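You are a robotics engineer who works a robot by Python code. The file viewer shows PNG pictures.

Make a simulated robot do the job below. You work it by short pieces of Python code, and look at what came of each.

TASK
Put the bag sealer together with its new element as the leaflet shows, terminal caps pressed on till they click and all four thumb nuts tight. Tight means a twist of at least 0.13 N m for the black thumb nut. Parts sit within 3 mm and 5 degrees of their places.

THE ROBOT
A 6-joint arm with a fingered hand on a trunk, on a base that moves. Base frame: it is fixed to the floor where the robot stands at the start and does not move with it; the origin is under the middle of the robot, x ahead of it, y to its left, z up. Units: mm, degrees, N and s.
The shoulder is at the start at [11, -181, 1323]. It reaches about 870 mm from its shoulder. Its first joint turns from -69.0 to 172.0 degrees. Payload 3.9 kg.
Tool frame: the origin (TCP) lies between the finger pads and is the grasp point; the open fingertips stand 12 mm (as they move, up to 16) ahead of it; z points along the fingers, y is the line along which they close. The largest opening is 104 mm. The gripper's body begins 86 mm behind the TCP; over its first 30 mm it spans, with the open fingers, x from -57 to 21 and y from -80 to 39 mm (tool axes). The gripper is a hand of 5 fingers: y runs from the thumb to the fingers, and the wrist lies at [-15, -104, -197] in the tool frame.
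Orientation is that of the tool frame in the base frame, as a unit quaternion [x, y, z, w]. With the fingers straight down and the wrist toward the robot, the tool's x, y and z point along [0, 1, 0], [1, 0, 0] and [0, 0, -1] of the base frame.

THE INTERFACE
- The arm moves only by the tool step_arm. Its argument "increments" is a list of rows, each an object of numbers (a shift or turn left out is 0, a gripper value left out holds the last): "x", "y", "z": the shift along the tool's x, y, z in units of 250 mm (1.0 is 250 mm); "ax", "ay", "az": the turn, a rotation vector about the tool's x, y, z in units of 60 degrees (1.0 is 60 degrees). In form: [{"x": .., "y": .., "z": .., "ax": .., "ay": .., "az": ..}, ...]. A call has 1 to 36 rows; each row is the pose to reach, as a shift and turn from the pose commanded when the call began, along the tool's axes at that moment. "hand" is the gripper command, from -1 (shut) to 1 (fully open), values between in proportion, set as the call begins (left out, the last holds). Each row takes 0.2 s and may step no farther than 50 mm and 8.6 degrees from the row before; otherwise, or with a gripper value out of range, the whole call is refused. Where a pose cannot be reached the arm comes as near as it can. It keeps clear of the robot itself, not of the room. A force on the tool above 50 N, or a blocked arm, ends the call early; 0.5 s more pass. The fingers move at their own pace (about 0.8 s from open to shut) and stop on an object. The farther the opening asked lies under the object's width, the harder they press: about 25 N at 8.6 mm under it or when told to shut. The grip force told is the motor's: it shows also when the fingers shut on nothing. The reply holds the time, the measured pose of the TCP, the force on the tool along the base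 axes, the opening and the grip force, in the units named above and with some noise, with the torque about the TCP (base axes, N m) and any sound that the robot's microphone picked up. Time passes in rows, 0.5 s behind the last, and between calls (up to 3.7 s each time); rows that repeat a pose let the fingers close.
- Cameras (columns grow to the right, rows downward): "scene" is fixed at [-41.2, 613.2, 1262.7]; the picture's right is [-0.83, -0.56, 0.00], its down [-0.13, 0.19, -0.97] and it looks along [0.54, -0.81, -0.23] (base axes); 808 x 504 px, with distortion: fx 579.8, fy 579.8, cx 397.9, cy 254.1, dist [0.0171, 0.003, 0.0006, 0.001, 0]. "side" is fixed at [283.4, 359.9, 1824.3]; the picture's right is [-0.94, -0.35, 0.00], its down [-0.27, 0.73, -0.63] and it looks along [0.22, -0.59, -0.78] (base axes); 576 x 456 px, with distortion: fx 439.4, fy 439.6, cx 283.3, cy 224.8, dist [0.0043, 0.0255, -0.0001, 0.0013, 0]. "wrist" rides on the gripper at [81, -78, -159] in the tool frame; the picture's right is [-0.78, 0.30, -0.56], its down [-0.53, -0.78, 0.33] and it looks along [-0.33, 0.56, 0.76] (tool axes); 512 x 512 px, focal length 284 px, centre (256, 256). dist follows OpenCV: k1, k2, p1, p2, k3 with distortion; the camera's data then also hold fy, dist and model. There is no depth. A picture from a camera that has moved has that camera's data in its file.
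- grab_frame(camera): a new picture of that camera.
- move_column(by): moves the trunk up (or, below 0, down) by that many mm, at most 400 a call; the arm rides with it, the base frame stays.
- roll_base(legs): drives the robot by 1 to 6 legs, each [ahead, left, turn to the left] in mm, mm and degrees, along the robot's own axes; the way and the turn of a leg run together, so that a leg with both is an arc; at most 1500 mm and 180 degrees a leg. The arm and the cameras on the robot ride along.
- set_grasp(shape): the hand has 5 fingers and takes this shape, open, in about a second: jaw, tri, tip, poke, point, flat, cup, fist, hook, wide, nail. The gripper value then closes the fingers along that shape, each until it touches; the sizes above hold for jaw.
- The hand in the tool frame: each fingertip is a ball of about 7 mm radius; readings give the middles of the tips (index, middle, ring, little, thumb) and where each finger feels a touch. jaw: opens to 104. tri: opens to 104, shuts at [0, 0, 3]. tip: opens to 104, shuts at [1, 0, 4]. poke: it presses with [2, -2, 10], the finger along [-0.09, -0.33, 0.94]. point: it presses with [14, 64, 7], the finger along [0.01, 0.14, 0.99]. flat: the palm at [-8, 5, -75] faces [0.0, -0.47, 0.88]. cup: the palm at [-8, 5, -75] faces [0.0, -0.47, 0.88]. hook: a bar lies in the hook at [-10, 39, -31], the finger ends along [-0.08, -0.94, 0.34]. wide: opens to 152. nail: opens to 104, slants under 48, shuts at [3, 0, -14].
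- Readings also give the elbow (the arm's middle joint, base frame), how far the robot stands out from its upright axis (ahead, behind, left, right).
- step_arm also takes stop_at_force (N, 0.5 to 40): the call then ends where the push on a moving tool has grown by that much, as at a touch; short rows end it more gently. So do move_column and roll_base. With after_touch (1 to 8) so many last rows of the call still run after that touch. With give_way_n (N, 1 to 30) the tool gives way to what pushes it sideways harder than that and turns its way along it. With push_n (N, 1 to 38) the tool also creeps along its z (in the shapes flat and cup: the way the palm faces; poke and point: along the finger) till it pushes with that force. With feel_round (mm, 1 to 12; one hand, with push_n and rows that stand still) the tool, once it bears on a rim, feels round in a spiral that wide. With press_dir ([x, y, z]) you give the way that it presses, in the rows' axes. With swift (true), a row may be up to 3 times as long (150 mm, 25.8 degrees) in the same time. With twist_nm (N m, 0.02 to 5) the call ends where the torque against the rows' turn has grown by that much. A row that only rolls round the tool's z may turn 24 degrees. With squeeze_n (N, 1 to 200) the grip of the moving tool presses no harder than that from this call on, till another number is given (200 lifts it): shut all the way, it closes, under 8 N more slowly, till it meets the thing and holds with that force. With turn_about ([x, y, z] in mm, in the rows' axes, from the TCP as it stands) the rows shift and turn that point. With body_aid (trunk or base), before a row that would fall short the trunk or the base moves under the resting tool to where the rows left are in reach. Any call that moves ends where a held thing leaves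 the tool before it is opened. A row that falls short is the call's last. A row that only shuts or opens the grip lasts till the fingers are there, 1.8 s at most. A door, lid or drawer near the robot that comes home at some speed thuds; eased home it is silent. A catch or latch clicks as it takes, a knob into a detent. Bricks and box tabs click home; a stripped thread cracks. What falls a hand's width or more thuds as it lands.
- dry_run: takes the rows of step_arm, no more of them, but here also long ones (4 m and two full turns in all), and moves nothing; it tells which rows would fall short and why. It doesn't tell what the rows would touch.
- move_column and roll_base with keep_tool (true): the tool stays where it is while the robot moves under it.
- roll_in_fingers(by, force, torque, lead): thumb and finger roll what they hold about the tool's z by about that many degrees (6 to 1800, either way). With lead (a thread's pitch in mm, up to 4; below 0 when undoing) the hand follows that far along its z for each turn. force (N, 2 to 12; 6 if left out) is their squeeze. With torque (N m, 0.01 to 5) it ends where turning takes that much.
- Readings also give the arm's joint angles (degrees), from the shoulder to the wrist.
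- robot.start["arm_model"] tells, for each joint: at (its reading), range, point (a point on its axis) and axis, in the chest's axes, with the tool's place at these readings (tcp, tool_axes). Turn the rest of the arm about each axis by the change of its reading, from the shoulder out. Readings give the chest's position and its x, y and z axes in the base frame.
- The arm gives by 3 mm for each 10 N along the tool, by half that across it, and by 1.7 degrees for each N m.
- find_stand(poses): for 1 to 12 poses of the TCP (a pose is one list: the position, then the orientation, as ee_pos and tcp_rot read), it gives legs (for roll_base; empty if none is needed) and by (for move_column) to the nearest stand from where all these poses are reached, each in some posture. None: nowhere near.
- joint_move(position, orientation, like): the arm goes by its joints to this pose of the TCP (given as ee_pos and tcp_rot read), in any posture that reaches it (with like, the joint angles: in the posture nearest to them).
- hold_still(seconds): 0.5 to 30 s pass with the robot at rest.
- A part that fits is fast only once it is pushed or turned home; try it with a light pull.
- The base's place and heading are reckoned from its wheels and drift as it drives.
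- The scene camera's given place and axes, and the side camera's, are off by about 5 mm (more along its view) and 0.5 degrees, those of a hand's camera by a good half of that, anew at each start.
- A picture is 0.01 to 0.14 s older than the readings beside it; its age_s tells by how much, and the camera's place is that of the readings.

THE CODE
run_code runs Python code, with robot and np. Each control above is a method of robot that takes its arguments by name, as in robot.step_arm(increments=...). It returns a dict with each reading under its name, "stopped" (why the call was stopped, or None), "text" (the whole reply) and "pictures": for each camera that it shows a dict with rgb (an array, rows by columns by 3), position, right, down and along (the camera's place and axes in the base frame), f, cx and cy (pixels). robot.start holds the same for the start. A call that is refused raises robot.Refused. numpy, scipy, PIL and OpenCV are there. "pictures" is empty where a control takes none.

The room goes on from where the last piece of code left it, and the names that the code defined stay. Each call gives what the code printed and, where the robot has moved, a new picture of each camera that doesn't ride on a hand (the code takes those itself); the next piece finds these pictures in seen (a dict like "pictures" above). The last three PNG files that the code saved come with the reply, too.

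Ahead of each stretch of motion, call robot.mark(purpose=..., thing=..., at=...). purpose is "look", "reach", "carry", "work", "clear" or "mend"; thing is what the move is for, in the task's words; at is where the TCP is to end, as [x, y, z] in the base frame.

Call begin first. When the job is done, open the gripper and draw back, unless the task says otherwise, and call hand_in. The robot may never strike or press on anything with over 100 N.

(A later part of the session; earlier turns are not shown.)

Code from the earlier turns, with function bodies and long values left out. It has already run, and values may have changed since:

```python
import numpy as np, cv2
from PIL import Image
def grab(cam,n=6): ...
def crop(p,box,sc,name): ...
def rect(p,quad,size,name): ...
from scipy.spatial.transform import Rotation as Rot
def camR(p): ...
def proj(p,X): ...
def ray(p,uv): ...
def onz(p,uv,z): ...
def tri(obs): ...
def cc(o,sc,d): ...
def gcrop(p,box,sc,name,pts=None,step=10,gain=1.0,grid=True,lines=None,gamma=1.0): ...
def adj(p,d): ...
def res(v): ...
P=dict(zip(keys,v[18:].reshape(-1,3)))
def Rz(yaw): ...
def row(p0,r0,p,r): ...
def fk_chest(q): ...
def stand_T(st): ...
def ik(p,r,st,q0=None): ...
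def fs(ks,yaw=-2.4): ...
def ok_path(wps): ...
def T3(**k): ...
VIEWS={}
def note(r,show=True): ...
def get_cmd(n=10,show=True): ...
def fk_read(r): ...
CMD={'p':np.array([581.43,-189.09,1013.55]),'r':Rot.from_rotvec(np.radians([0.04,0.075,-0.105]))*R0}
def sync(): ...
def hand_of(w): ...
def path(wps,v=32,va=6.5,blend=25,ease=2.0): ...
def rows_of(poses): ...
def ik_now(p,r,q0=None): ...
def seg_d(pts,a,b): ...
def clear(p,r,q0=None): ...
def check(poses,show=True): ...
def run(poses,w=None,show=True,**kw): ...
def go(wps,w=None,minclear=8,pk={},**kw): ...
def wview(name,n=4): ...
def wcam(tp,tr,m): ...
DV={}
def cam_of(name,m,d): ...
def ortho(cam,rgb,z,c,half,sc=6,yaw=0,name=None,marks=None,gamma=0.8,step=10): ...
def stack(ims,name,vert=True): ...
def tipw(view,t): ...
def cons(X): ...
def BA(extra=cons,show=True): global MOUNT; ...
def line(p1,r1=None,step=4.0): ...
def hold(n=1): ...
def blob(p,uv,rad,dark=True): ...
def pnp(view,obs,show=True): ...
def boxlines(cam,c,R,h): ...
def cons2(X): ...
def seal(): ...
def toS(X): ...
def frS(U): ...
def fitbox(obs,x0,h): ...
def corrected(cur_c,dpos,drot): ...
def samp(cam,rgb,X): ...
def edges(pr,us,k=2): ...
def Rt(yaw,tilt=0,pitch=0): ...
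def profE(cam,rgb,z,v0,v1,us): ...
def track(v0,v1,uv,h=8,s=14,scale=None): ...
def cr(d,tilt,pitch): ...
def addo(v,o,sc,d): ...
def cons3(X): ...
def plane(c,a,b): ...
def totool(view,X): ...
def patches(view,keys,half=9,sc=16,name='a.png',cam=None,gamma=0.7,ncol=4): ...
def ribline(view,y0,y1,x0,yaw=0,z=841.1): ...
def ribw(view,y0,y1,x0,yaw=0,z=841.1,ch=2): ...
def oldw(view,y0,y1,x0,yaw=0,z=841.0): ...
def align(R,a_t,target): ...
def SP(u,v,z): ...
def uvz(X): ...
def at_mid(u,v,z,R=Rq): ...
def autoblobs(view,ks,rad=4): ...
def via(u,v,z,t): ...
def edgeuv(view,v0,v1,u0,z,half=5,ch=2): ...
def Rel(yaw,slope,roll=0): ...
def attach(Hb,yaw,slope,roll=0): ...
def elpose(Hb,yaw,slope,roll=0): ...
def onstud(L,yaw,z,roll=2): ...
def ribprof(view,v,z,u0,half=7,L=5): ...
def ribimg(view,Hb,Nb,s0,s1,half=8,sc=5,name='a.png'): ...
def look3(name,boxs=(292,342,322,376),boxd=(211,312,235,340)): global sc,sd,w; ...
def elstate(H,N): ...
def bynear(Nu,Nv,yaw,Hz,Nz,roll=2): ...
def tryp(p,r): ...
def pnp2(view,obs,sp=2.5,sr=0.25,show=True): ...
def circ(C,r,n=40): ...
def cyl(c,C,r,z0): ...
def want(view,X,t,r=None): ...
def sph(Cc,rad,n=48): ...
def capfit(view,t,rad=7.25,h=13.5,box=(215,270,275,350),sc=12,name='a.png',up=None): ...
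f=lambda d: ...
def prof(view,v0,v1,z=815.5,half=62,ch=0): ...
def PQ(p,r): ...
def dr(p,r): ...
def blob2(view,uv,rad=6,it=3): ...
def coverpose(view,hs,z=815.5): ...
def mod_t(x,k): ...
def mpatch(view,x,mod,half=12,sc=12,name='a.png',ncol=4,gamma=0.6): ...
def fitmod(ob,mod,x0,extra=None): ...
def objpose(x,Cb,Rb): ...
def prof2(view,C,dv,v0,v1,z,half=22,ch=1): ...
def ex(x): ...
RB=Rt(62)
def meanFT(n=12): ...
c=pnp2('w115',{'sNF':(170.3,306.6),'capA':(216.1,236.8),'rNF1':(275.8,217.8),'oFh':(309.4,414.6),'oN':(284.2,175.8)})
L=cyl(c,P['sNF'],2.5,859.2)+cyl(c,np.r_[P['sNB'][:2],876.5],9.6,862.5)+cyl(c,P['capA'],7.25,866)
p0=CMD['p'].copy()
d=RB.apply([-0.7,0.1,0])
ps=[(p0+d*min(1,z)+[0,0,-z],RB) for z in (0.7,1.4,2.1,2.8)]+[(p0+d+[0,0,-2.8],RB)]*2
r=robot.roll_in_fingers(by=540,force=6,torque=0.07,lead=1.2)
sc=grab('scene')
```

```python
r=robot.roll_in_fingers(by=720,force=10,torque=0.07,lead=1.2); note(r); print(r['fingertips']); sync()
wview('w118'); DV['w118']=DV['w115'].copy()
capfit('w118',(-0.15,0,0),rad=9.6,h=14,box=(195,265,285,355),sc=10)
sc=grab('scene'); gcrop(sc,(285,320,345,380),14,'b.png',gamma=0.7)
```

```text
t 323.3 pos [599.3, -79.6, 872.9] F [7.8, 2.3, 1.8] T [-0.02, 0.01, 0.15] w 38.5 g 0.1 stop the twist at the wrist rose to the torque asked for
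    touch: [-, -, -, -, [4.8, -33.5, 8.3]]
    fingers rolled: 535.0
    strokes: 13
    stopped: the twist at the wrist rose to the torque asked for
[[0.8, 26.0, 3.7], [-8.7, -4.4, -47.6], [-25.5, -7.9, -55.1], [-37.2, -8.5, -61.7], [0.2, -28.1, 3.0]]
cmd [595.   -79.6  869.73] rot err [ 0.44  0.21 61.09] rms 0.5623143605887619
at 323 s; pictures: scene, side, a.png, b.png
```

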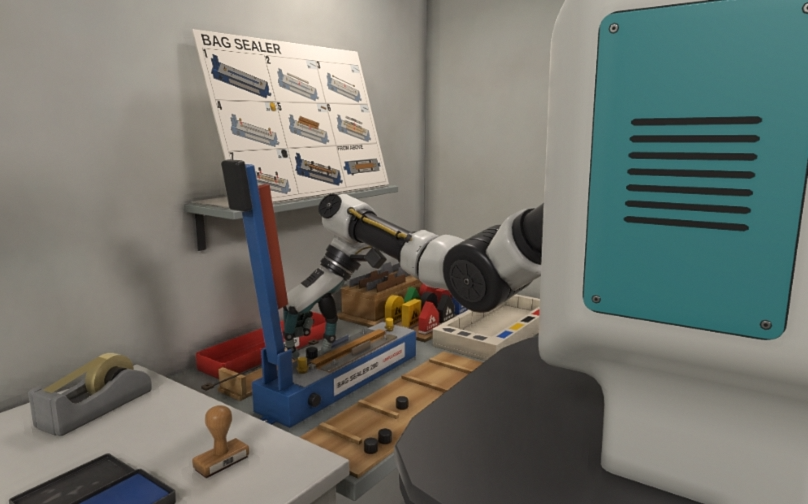

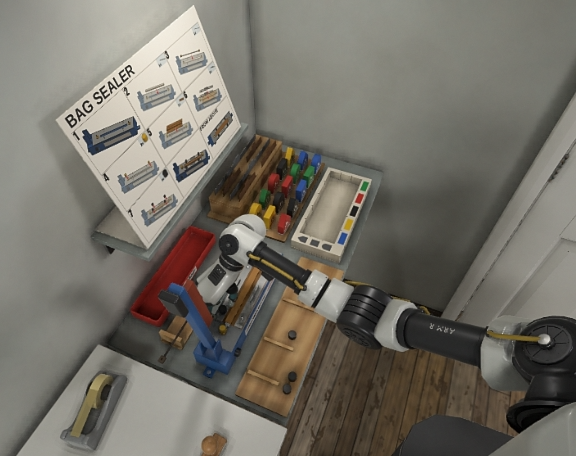

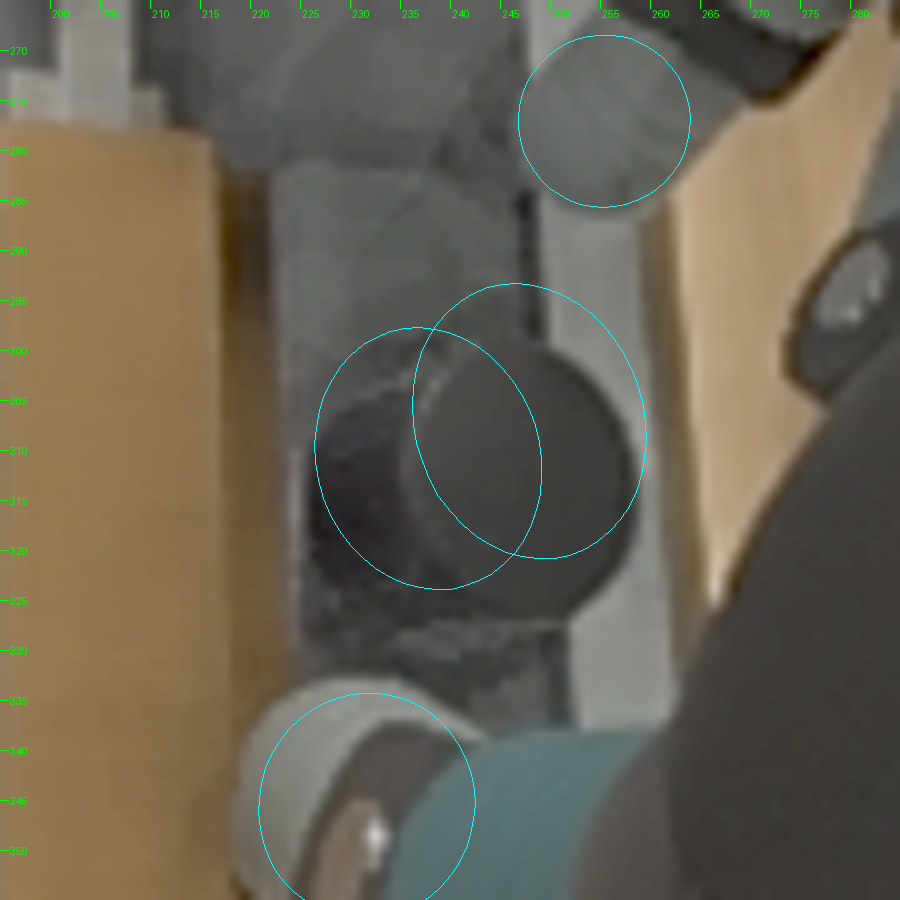

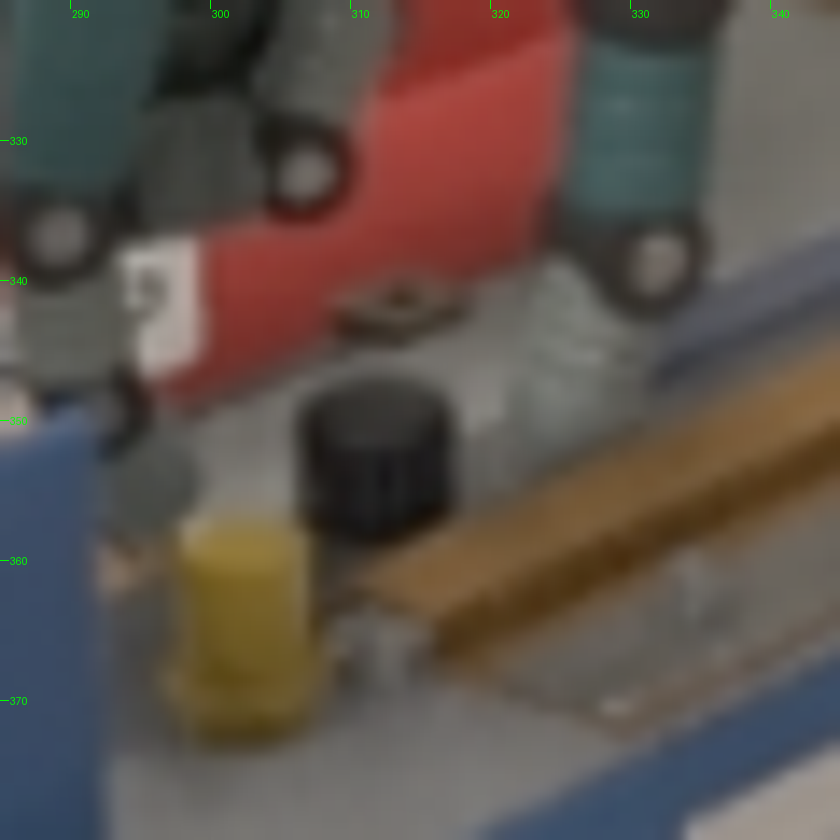

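```python
DV['w118']=np.r_[np.array(r['ee_pos'])-CMD['p']+[-1.5,0,2],-0.23,0.75,0]
org=patches('w118',['sNF','capA','oFh','oN','rNF1'],half=12,sc=12,ncol=3); print(org); print(r['text'])
Image.fromarray(VIEWS['w118']['rgb']).resize((1024,1024),Image.BICUBIC).save('b.png')
```

```text
{'sNF': (157, 299), 'capA': (202, 227), 'oFh': (300, 405), 'oN': (270, 163), 'rNF1': (263, 205)}
time_s: 323.3
ee_pos: [599.3, -79.6, 872.9]
tcp_rot: [0.247, 0.969, 0.005, -0.001]
wrist_force: [7.8, 2.3, 1.8]
torque: [-0.02, 0.01, 0.15]
width: 38.5
gripper_force: 0.1
shape: tip
fingertips: [[0.8, 26.0, 3.7], [-8.7, -4.4, -47.6], [-25.5, -7.9, -55.1], [-37.2, -8.5, -61.7], [0.2, -28.1, 3.0]]
touch: [-, -, -, -, [4.8, -33.5, 8.3]]
joint angles: [46.6, 16.4, 0.0, 55.7, 46.7, -88.5, -67.5]
elbow: [264.0, -70.7, 1073.4]
trunk travel left (down, up): [-376.0, 82.0]
robot x, y, heading: [0.3, 205.2, -0.1]
stands out: [664.0, 284.0, 284.0, 436.0]
chest position: [-20.0, 202.3, 1270.7]
chest axes: [[0.9998, -0.0012, -0.0218], [0.0013, 1.0, 0.0022], [0.0218, -0.0022, 0.9998]]
fingers rolled: 535.0
strokes: 13
stopped: the twist at the wrist rose to the torque asked for
at 323 s; pictures: a.png, b.png
```

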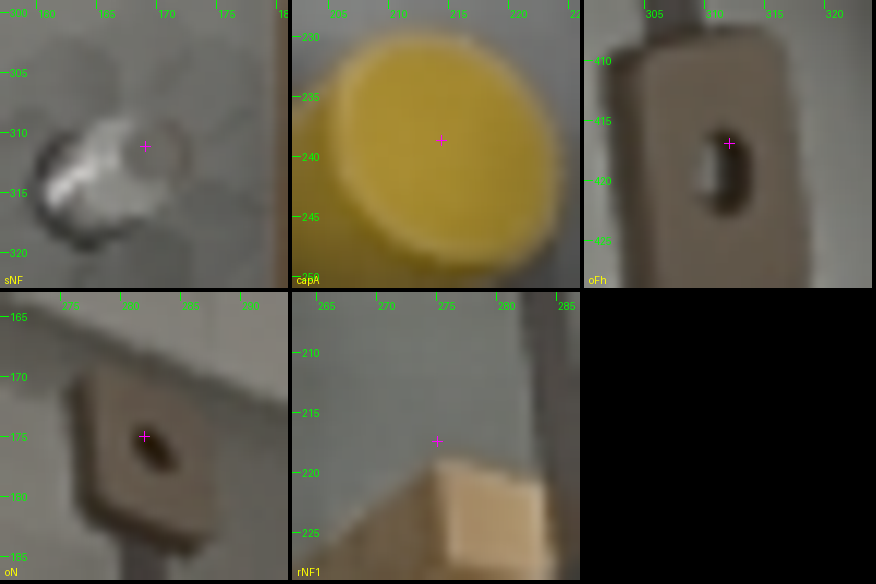

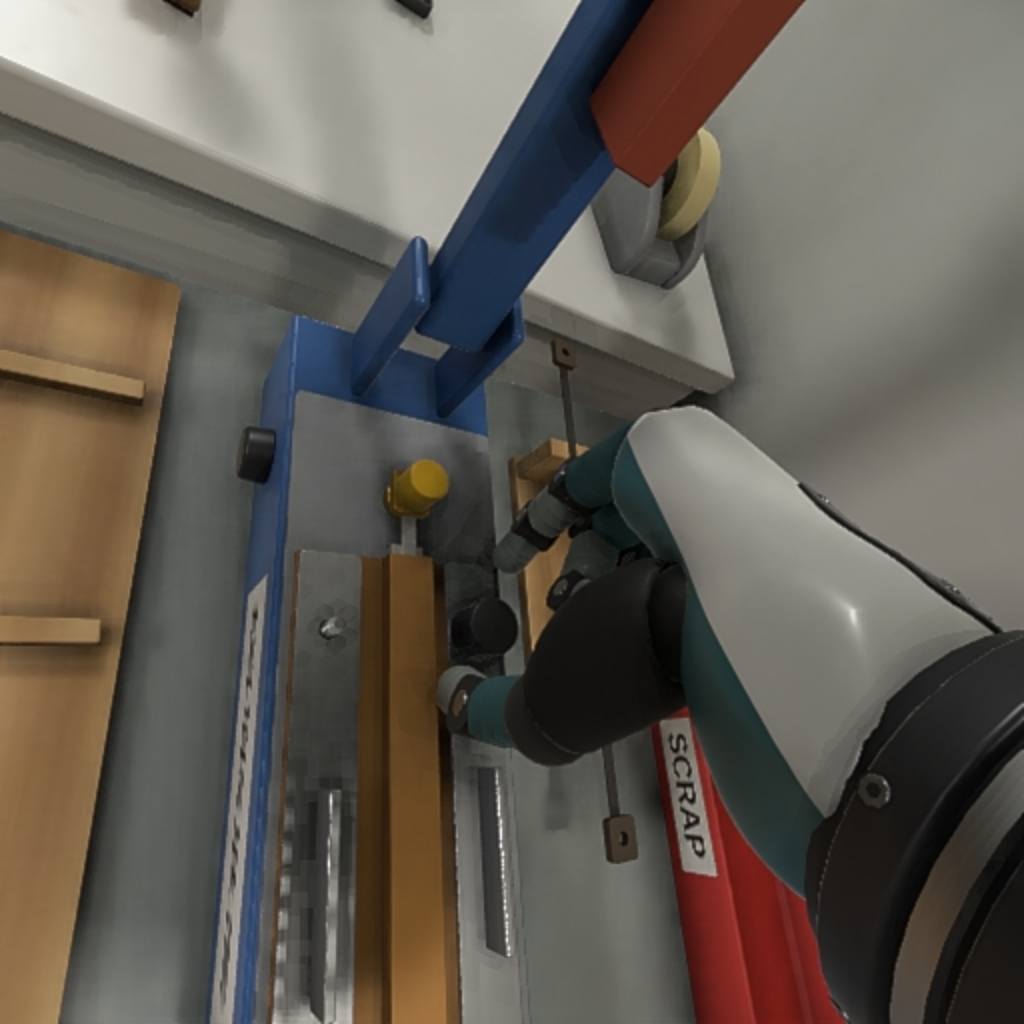

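```python
c=pnp2('w118',{'sNF':(169.1,312.2),'capA':(214.7,239.6),'rNF1':(274.8,218.8),'oFh':(311.6,419.4),'oN':(283.0,176.2)})
print(totool('w118',np.r_[P['sNB'][:2],873.3]), tipw('w118',(0,0,0)), tipw('w118',(4.8,-33.5,8.3)), uvz(tipw('w118',(4.8,-33.5,8.3))))
L=cyl(c,np.r_[P['sNB'][:2],873.3],9.6,859.3)
gcrop(VIEWS['w118'],(205,275,275,345),13,'a.png',lines=L,gamma=0.5)
```

```text
w118 [ 3.25  1.16  4.28 -0.15  0.12  0.24] {'sNF': [-0.1, 0.1], 'capA': [0.3, -0.1], 'rNF1': [0.2, -0.1], 'oFh': [0.0, -0.0], 'oN': [-1.0, 0.1]}
[-1.11 -3.73  0.7 ] [598.26 -78.44 874.  ] [ 577.9  -105.51  865.83] [  7.5   45.9  865.83]
at 323 s; pictures: a.png
```

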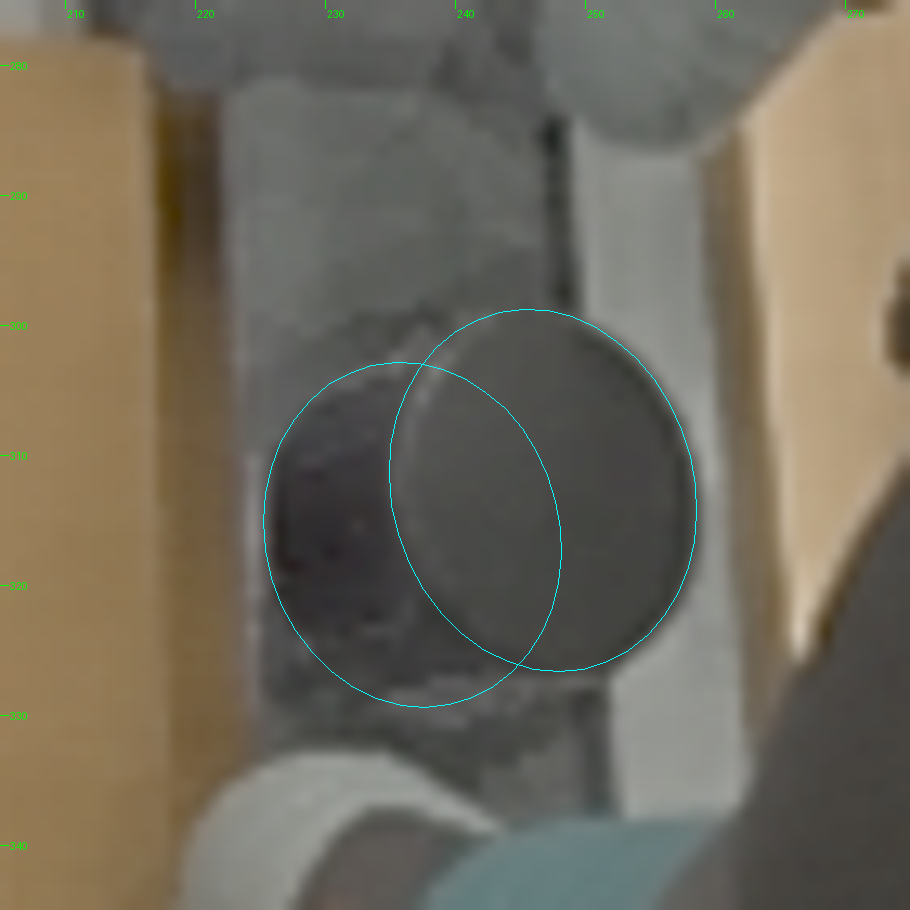

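```python
R70=Rt(70); tg=np.array([597.9,-83.0,872.4])
ps=path([(tg,R70)],v=4,va=3.5,ease=1); check(ps)
robot.mark(purpose='reach',thing='thumb nut',at=tg.tolist())
r=run(ps,w=27)
wview('w119'); DV['w119']=DV['w115'].copy()
capfit('w119',(-0.15,0,0),rad=9.6,h=14,box=(195,265,285,355),sc=10,name='b.png')
org=patches('w119',['sNF','capA','oFh','oN','rNF1'],half=12,sc=12,ncol=3); print(org)
```

```text
4 rows {'lever': ('kn', 42), 'shelf': ('hous', 78)} q [ 53.  16.   0.  45.  47. -91. -79.] elbow [ 285.  -70. 1096.] every row is in reach
t 324.6 pos [597.7, -84.2, 872.1] F [-0.2, -0.3, -0.2] T [0.02, 0.0, -0.03] w 27.3 g 0.2 stop None
    joints allow a turn about the tool's z of: [180.0, 0.0]
{'sNF': (161, 282), 'capA': (214, 221), 'oFh': (290, 419), 'oN': (288, 177), 'rNF1': (277, 215)}
at 325 s; pictures: scene, side, b.png, a.png
```

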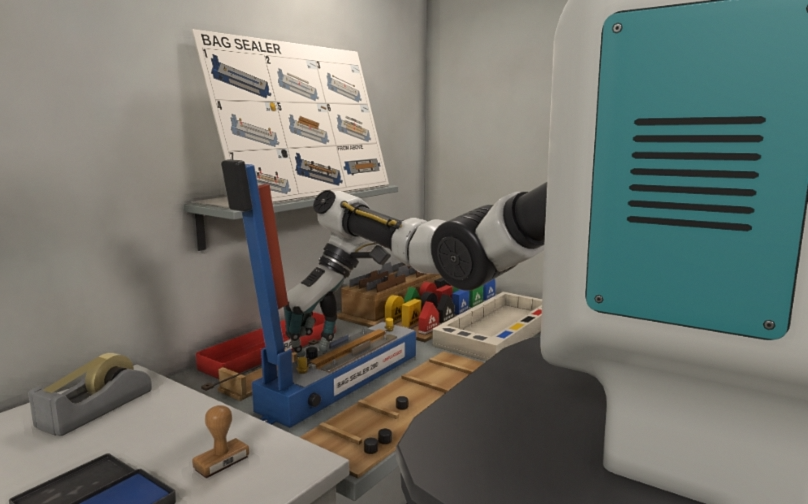

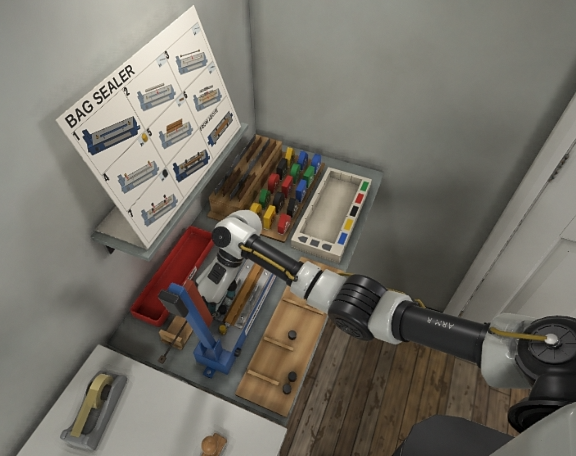

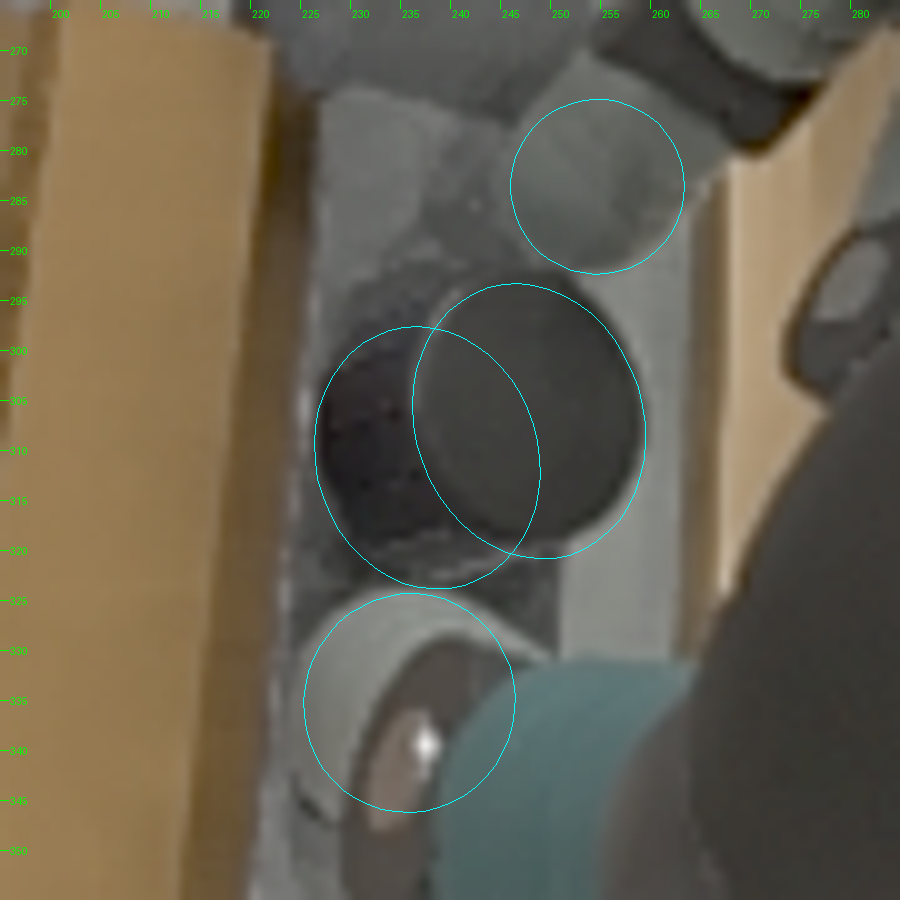

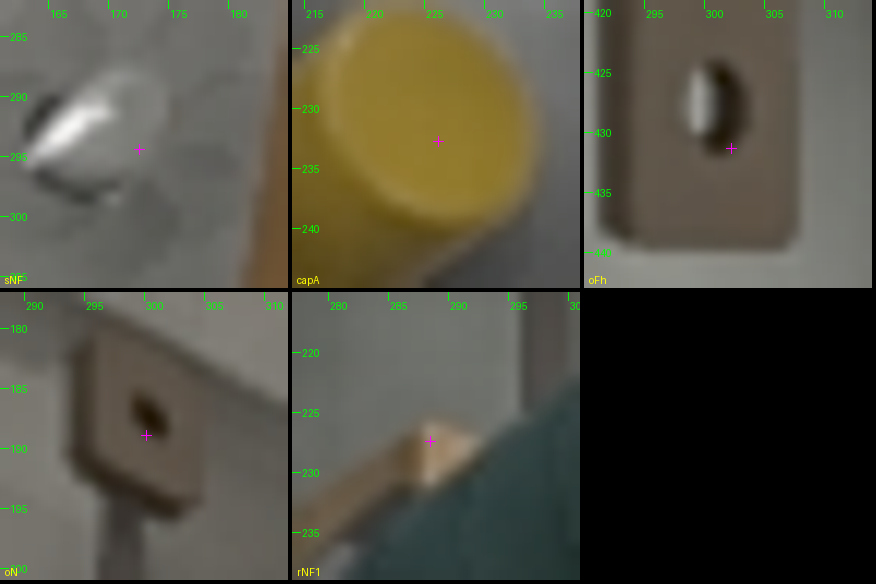

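```python
tg=CMD['p']+R70.apply([0,1.0,0])
r=run([(tg,R70)]*5,hand=-1,squeeze_n=25); print(r['fingertips'])
wview('w120')
capfit('w120',(-0.15,0,0),rad=9.6,h=14,box=(195,265,285,355),sc=10,name='b.png')
```

```text
t 327.0 pos [598.3, -83.6, 872.2] F [0.0, -0.7, 0.0] T [0.04, -0.04, 0.05] w 13.8 g 13.8 stop None
    mean force: [0.04, -0.22, 0.1]
    touch: [[-0.2, 10.0, 3.5], -, -, -, [1.0, -9.9, 2.4]]
    joints allow a turn about the tool's z of: [180.0, 0.0]
[[0.7, 14.2, 3.7], [-8.2, -2.4, -59.3], [-25.4, -6.7, -65.0], [-36.6, -6.6, -71.3], [-0.1, -13.8, 2.8]]
at 327 s; pictures: scene, side, b.png
```

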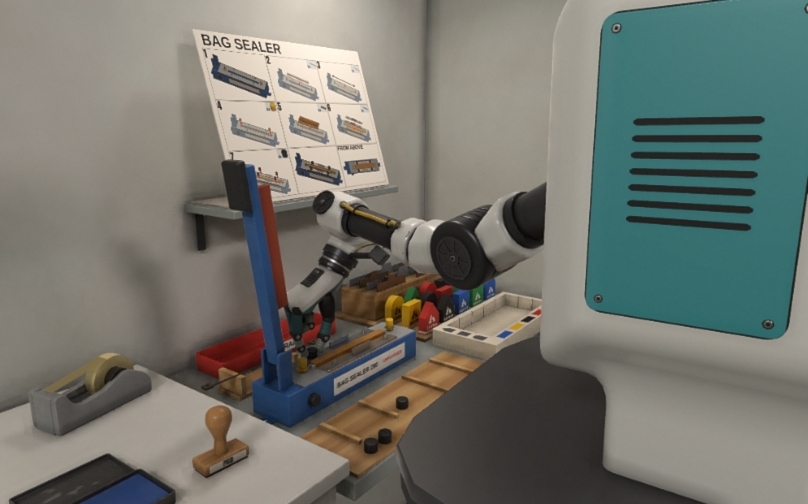

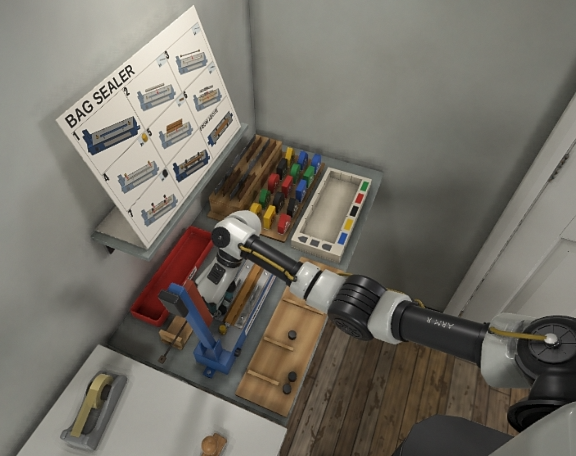

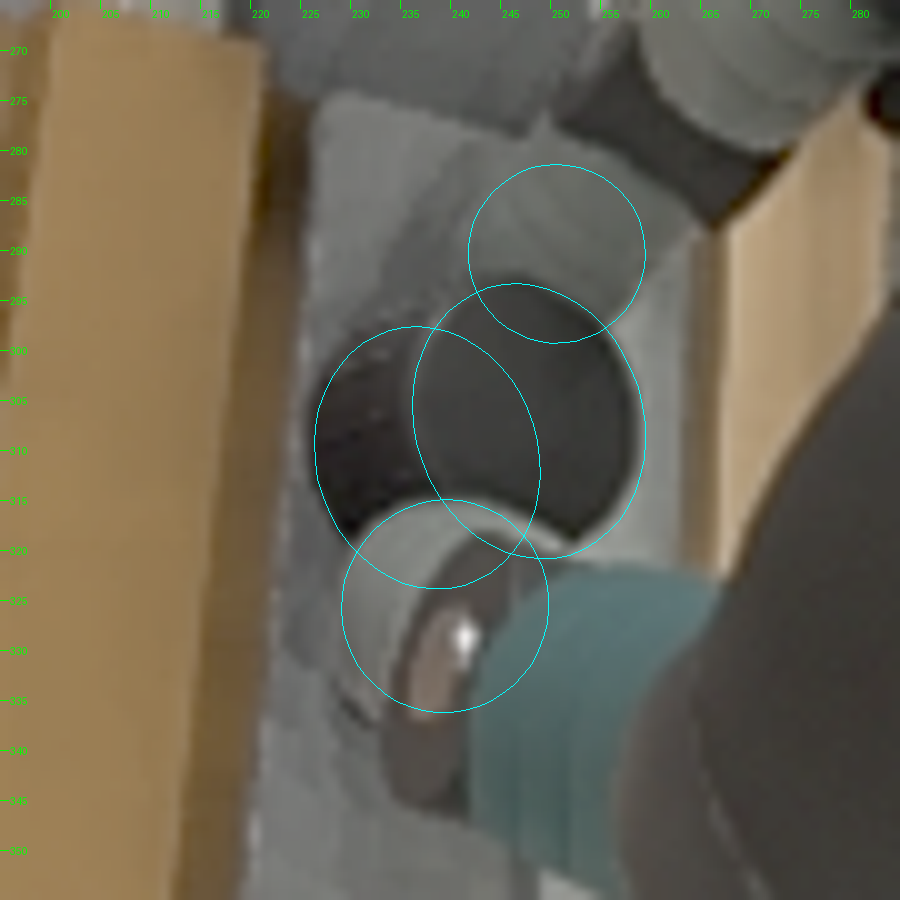

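```python
p0=CMD['p'].copy()
robot.mark(purpose='work',thing='thumb nut',at=p0.tolist())
ps=[(p0,Rt(y)) for y in np.arange(68,45,-2.0)]
r=run(ps,twist_nm=0.17); print(r['fingertips'], r['tcp_rot'])
def yaw_of(r): 
    y=Rot.from_quat(r['tcp_rot']).apply([0,1,0]); return np.degrees(np.arctan2(y[1],y[0]))
print(yaw_of(r))
wview('w121')
capfit('w121',(-0.15,0,0),rad=9.6,h=14,box=(195,265,285,355),sc=10,name='b.png')
```

```text
t 331.3 pos [599.7, -83.0, 871.3] F [-0.2, -2.0, -0.2] T [0.05, -0.07, 0.09] w 12.0 g 25.4 stop None
    touch: [[1.0, 9.6, 3.7], -, -, -, [0.5, -9.7, 1.3]]
    joints allow a turn about the tool's z of: [150.0, -30.0]
cmd [598.3  -82.11 872.21] rot err [ 0.03 -0.01 45.99] rms 0.4077775666691335
[[0.3, 12.7, 3.6], [-8.2, -2.4, -59.3], [-25.6, -4.9, -65.8], [-37.0, -4.8, -70.8], [0.5, -14.2, 2.9]] [0.371, 0.929, 0.003, -0.003]
46.46024953430294
at 331 s; pictures: scene, side, b.png
```

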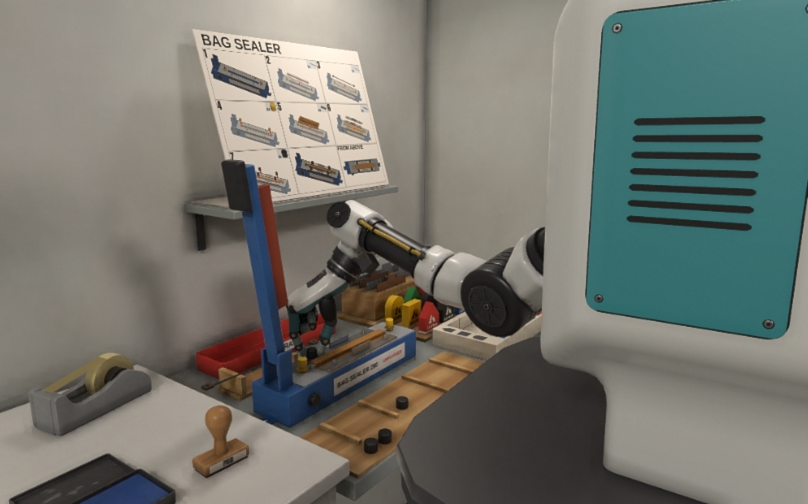

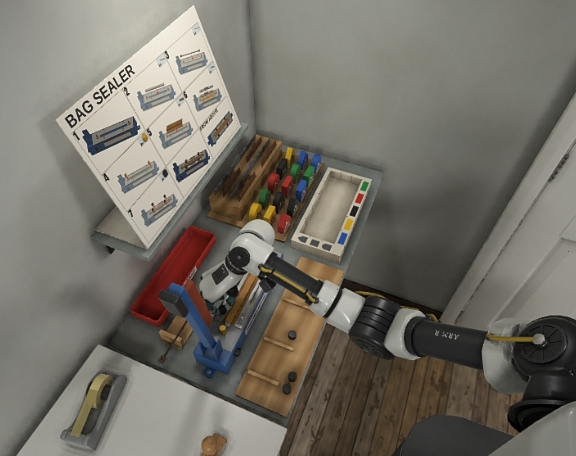

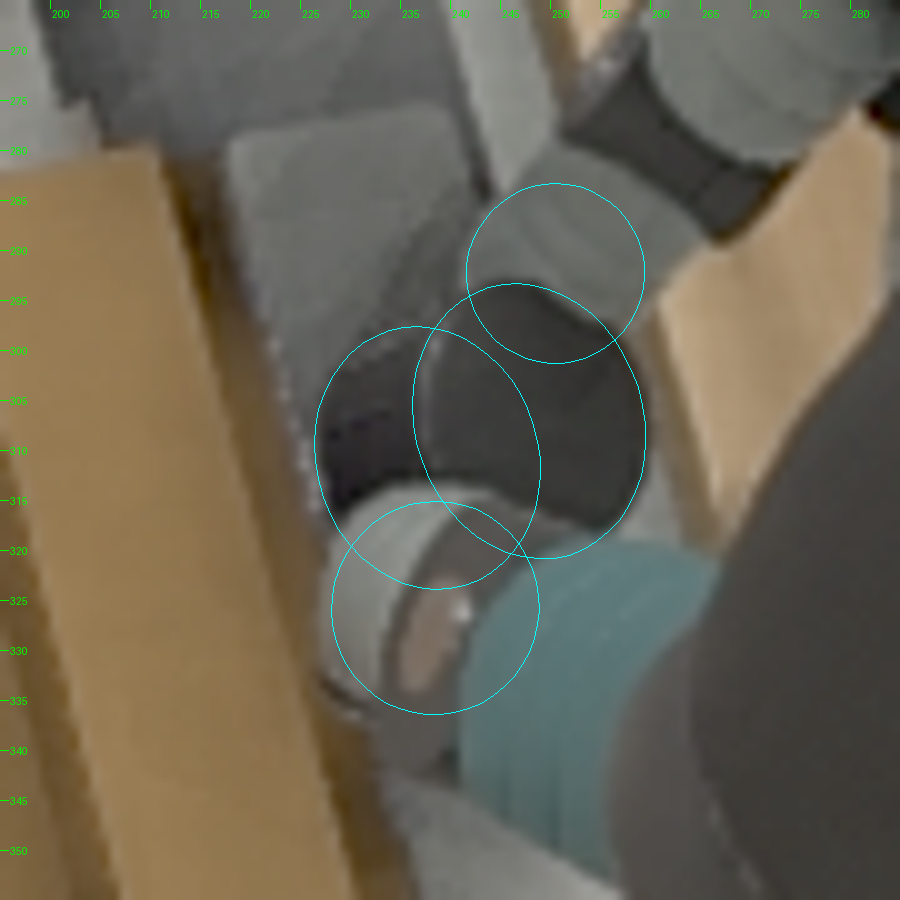

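```python
r=robot.hold_still(seconds=1.0); print(r['text'])
```

```text
time_s: 332.3
ee_pos: [599.7, -83.0, 871.3]
tcp_rot: [0.371, 0.929, 0.003, -0.003]
wrist_force: [0.8, -3.5, 0.3]
mean force: [-0.14, -2.36, -0.04]
torque: [0.04, -0.04, 0.13]
width: 12.0
gripper_force: 24.4
shape: tip
fingertips: [[0.3, 12.7, 3.6], [-8.2, -2.4, -59.3], [-25.6, -4.9, -65.8], [-37.0, -4.8, -70.8], [0.5, -14.2, 2.9]]
touch: [[0.2, 8.6, 2.6], -, -, -, [1.1, -9.3, 0.2]]
joint angles: [39.8, 16.4, 0.0, 66.7, 42.4, -82.9, -50.7]
elbow: [238.0, -68.1, 1042.7]
trunk travel left (down, up): [-376.0, 82.0]
robot x, y, heading: [0.3, 205.1, -0.1]
stands out: [659.0, 284.0, 284.0, 425.0]
chest position: [-21.1, 200.7, 1273.2]
chest axes: [[0.9998, -0.0012, -0.0209], [0.0013, 1.0, 0.0034], [0.0209, -0.0035, 0.9998]]
at 332 s; pictures: scene, side
```

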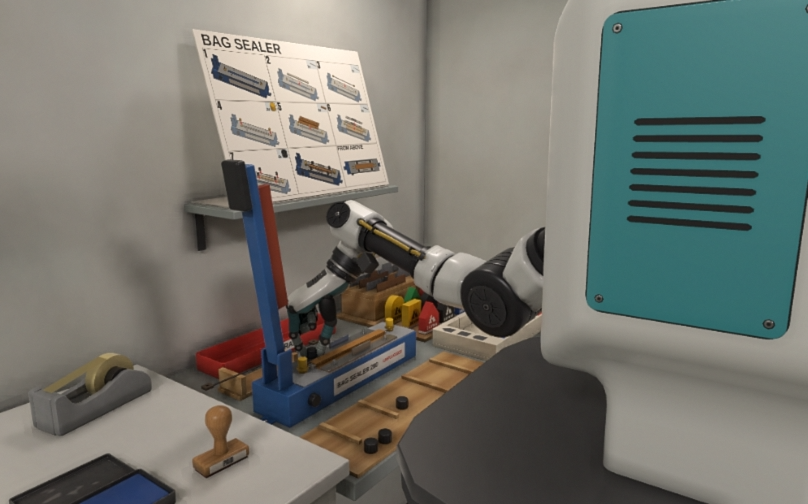

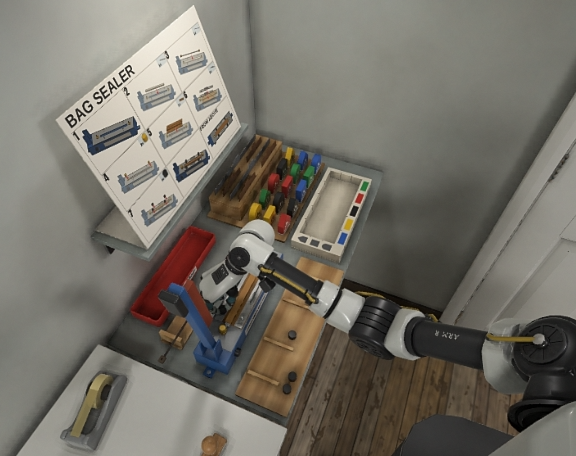

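```python
p0=CMD['p'].copy()+[0,-0.5,0]
ps=[(p0,Rt(y)) for y in np.arange(44.5,33,-1.5)]
r=run(ps,twist_nm=0.07); print(r['fingertips'], yaw_of(r))
def meanT(n=4):
    rs=[robot.hold_still(seconds=0.5) for i in range(n)]
    T=np.array([q['torque'] for q in rs]); print('Tz',T[:,2],'mean T',T.mean(0).round(3),'F',np.mean([q['mean force'] if 'mean force' in q else q['wrist_force'] for q in rs],0).round(2)); return T[:,2].mean()
meanT(3)
wview('w122')
capfit('w122',(-0.15,0,0),rad=9.6,h=14,box=(195,265,285,355),sc=10,name='b.png')
```

```text
t 334.9 pos [599.5, -83.0, 871.2] F [-1.2, 1.5, -1.9] T [0.06, -0.02, 0.19] w 12.0 g 24.8 stop None
    touch: [[-0.7, 9.1, 2.8], -, -, -, [0.0, -9.2, 1.5]]
    joints allow a turn about the tool's z of: [140.0, -40.0]
cmd [598.23 -82.76 872.23] rot err [ 0.03  0.02 34.02] rms 0.4126994945515555
[[0.3, 12.7, 3.6], [-8.2, -2.4, -59.3], [-25.6, -4.9, -65.8], [-37.0, -4.8, -70.8], [0.0, -13.8, 3.0]] 34.30674281699345
Tz [0.16 0.15 0.17] mean T [ 0.04 -0.03  0.16] F [-1.72  1.87 -1.46]
at 336 s; pictures: scene, side, b.png
```

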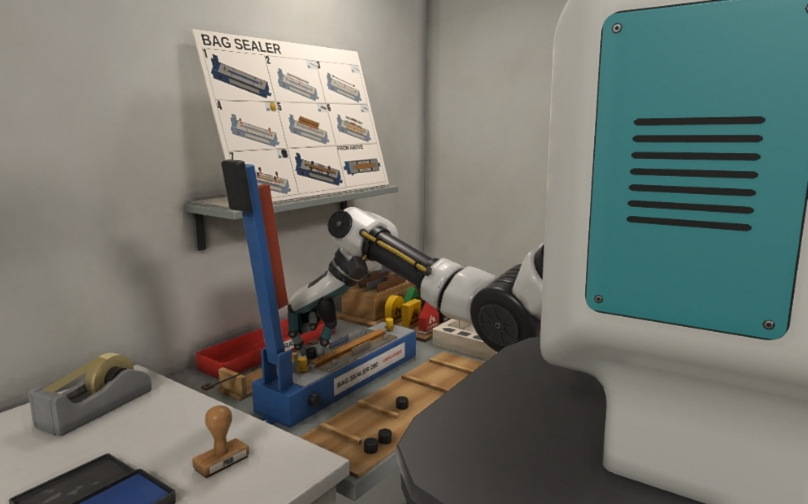

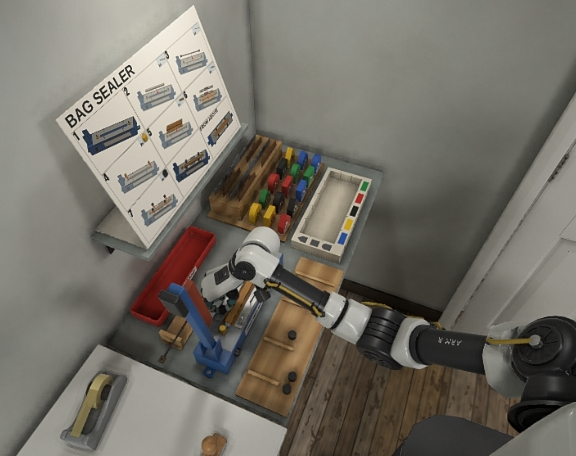

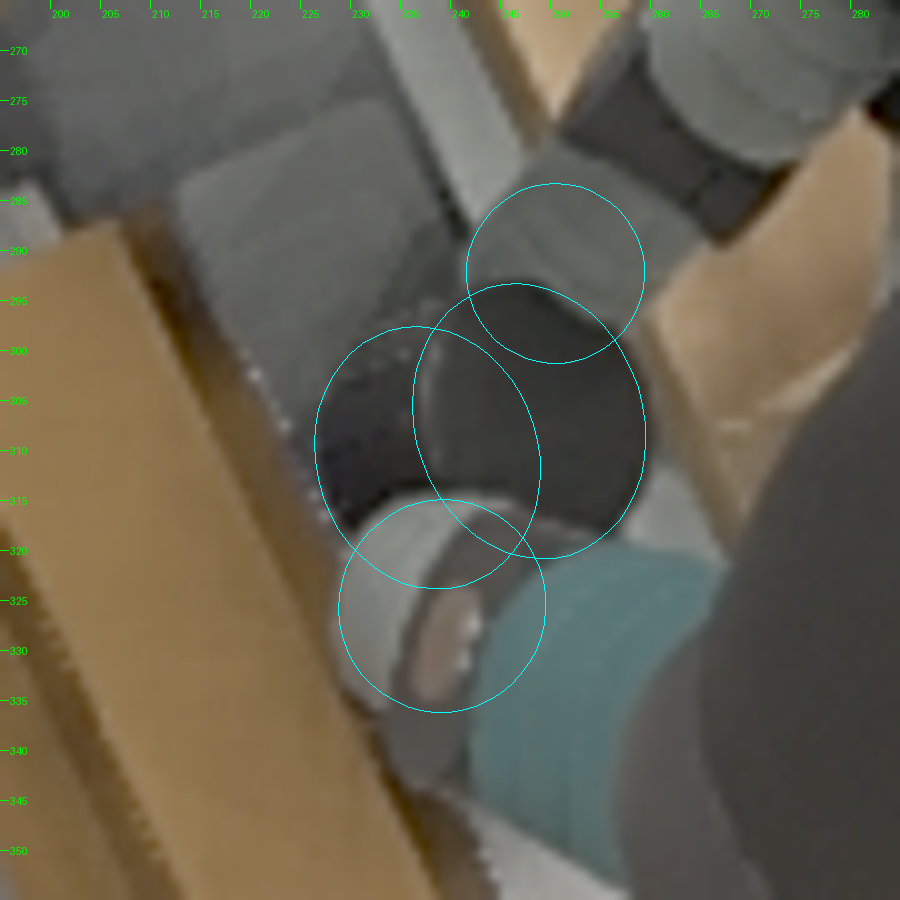

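```python
p0=CMD['p'].copy()
ps=[(p0,Rt(y)) for y in (32.5,31,30,29)]
r=run(ps,twist_nm=0.06); print(r['fingertips'], yaw_of(r))
meanT(2)
sc=grab('scene'); gcrop(sc,(285,320,345,380),14,'b.png',gamma=0.7)
```

```text
t 337.9 pos [599.7, -83.2, 870.8] F [-0.1, -1.1, -0.4] T [0.01, -0.1, 0.15] w 12.0 g 25.0 stop None
    touch: [[1.0, 9.1, 2.5], -, -, -, [-0.2, -11.0, 1.9]]
    joints allow a turn about the tool's z of: [140.0, -40.0]
cmd [598.21 -82.94 872.44] rot err [-0.02 -0.03 29.02] rms 0.48289073210648764
[[0.9, 12.7, 4.0], [-8.2, -2.4, -59.3], [-25.6, -4.9, -65.8], [-37.0, -4.8, -70.8], [-0.8, -13.5, 2.9]] 29.329801678273796
Tz [0.18 0.17] mean T [ 0.01 -0.09  0.17] F [-0.19 -1.94  0.1 ]
at 339 s; pictures: scene, side, b.png
```

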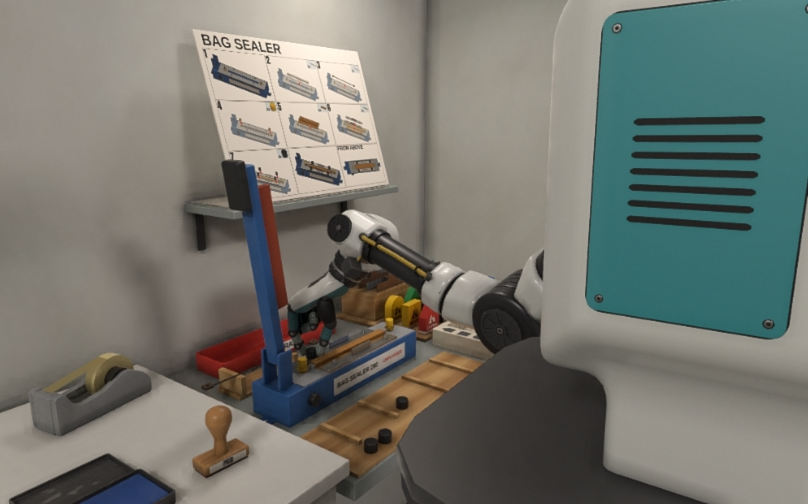

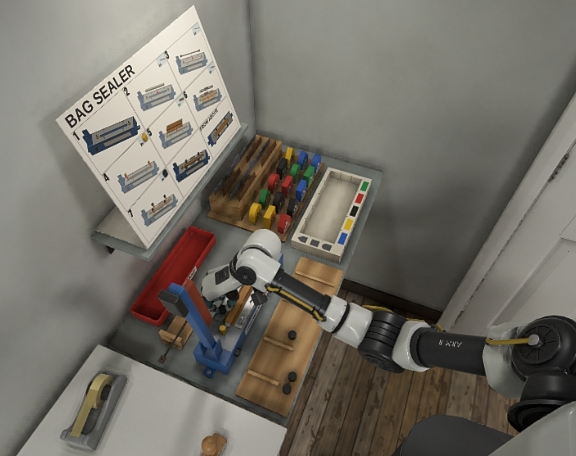

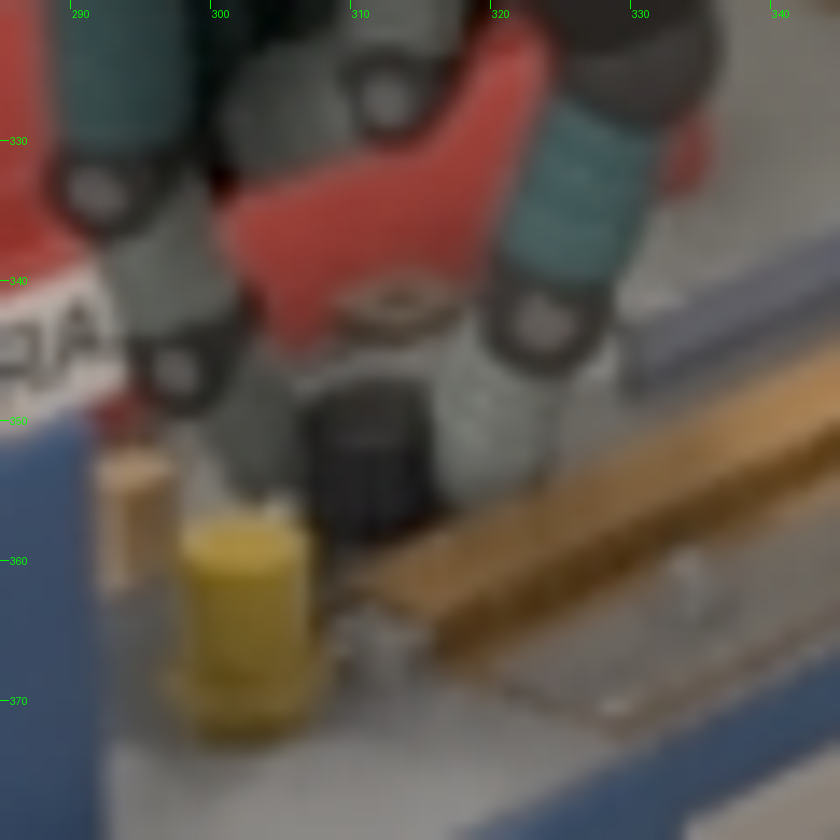

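```python
p0=CMD['p'].copy(); R30=Rt(30); hv=np.r_[P['n3'][:2],839.0]
ps=path([(p0+[0,0,26],CMD['r']),(np.array([520,-62,900]),R30),(hv+[12,-4,35],R30),(hv,R30)],v=34,blend=18); check(ps)
print(np.array([p for p,r in ps]).round(0))
for k,ys in (('sNF',(30,50,70,75,80,85)),('sFF',(-110,-100,-90,-70,-50,-35,30,45,55,60)),('sFB',(-110,-100,-90,-70,-50,-35,30,40))):
    for yaw in ys:
        p=np.r_[P[k][:2],874]; q,e,o,pt=clear(p,Rt(yaw)); print(k,yaw,q.round(0),np.round(e,1),o,dr(p,Rt(yaw))[:60])
print(clear(np.r_[P['n3'][:2],821],R30)[:3])
```

```text
11 rows {'lever': ('kn', 25), 'shelf': ('hand', 113)} q [ -5.  10.   0. 123.  25. -82. -22.] elbow [  8. -33. 945.] every row is in reach
[[598. -83. 884.]
 [588. -80. 898.]
 [559. -72. 899.]
 [529. -64. 900.]
 [501. -53. 896.]
 [473. -41. 890.]
 [446. -28. 884.]
 [418. -16. 878.]
 [398.  -7. 863.]
 [391.  -5. 846.]
 [389.  -4. 839.]]
sNF 30 [ 24.  18.   0.  91.  35. -81. -28.] 0.0 {'lever': ('kn', 45), 'shelf': ('kn', 160)} every row is in reach
sNF 50 [ 30.  20.   0.  83.  47. -87. -48.] 0.0 {'lever': ('kn', 40), 'shelf': ('hand', 153)} every row is in reach
sNF 70 [ 38.  20.   0.  71.  53. -97. -69.] 0.0 {'lever': ('kn', 40), 'shelf': ('hous', 134)} every row is in reach
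sNF 75 [ 40.  19.   0.  67.  53. -99. -74.] 0.0 {'lever': ('kn', 40), 'shelf': ('hous', 125)} every row is in reach
sNF 80 [  42.   19.    0.   63.   52. -101.  -80.] 0.0 {'lever': ('kn', 39), 'shelf': ('hous', 116)} every row is in reach
sNF 85 [  45.   18.    0.   59.   51. -104.  -85.] 0.0 {'lever': ('kn', 38), 'shelf': ('hous', 107)} every row is in reach
sFF -110 [ 46.   9.   0.  46. -30. -99. 100.] 0.0 {'lever': ('hous', 22), 'shelf': ('cam', 35)} every row is in reach
sFF -100 [ 41.   9.   0.  54. -30. -96.  91.] 0.0 {'lever': ('hous', 23), 'shelf': ('cam', 45)} every row is in reach
sFF -90 [ 37.  10.   0.  61. -29. -93.  82.] 0.0 {'lever': ('hous', 31), 'shelf': ('cam', 59)} every row is in reach
sFF -70 [ 30.  13.   0.  72. -22. -86.  64.] 0.0 {'lever': ('hous', 58), 'shelf': ('cam', 95)} every row is in reach
sFF -50 [ 25.  17.   0.  81. -11. -79.  46.] 0.0 {'lever': ('cam', 80), 'shelf': ('cam', 137)} every row is in reach
sFF -35 [ 22.  21.   0.  85.  -0. -75.  33.] 0.0 {'lever': ('cam', 94), 'shelf': ('cam', 167)} every row is in reach
sFF 30 [ 28.  35.   0.  75.  55. -75. -39.] 0.0 {'lever': ('kn', 179), 'shelf': ('kn', 161)} every row is in reach
sFF 45 [ 35.  34.   0.  65.  60. -83. -58.] 0.0 {'lever': ('kn', 174), 'shelf': ('hand', 157)} every row is in reach
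sFF 55 [ 41.  33.   0.  56.  60. -88. -70.] 0.0 {'lever': ('kn', 171), 'shelf': ('hand', 151)} every row is in reach
sFF 60 [ 45.  32.   0.  51.  59. -91. -77.] 0.0 {'lever': ('kn', 171), 'shelf': ('hous', 142)} every row is in reach
sFB -110 [ 67.   8.   0.   4. -33. -80. 111.] 5.8 {'lever': ('hous', 23), 'shelf': ('cam', 8)} would fall short: row 1 (row 1: joint 3 at its end (1 is at 
sFB -100 [ 57.   8.   0.  24. -33. -84.  98.] 0.0 {'lever': ('hous', 22), 'shelf': ('cam', 10)} every row is in reach
sFB -90 [ 50.   9.   0.  37. -31. -83.  86.] 0.0 {'lever': ('hous', 23), 'shelf': ('cam', 16)} every row is in reach
sFB -70 [ 41.  11.   0.  54. -25. -78.  66.] 0.0 {'lever': ('hous', 36), 'shelf': ('cam', 46)} every row is in reach
sFB -50 [ 36.  14.   0.  64. -14. -73.  46.] 0.0 {'lever': ('hous', 63), 'shelf': ('cam', 86)} every row is in reach
sFB -35 [ 33.  17.   0.  69.  -3. -69.  30.] 0.0 {'lever': ('cam', 82), 'shelf': ('cam', 117)} every row is in reach
sFB 30 [ 43.  29.   0.  55.  48. -74. -48.] 0.0 {'lever': ('kn', 184), 'shelf': ('hand', 121)} every row is in reach
sFB 40 [ 50.  28.   0.  43.  51. -77. -63.] 0.0 {'lever': ('kn', 179), 'shelf': ('hand', 116)} every row is in reach
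(array([ -6.14,   9.13,   0.  , 120.1 ,  24.85, -78.58, -23.64]), np.float64(2.360149260296958e-13), {'lever': ('kn', 104), 'shelf': ('kn', 313)})
at 339 s; pictures: scene, side
```

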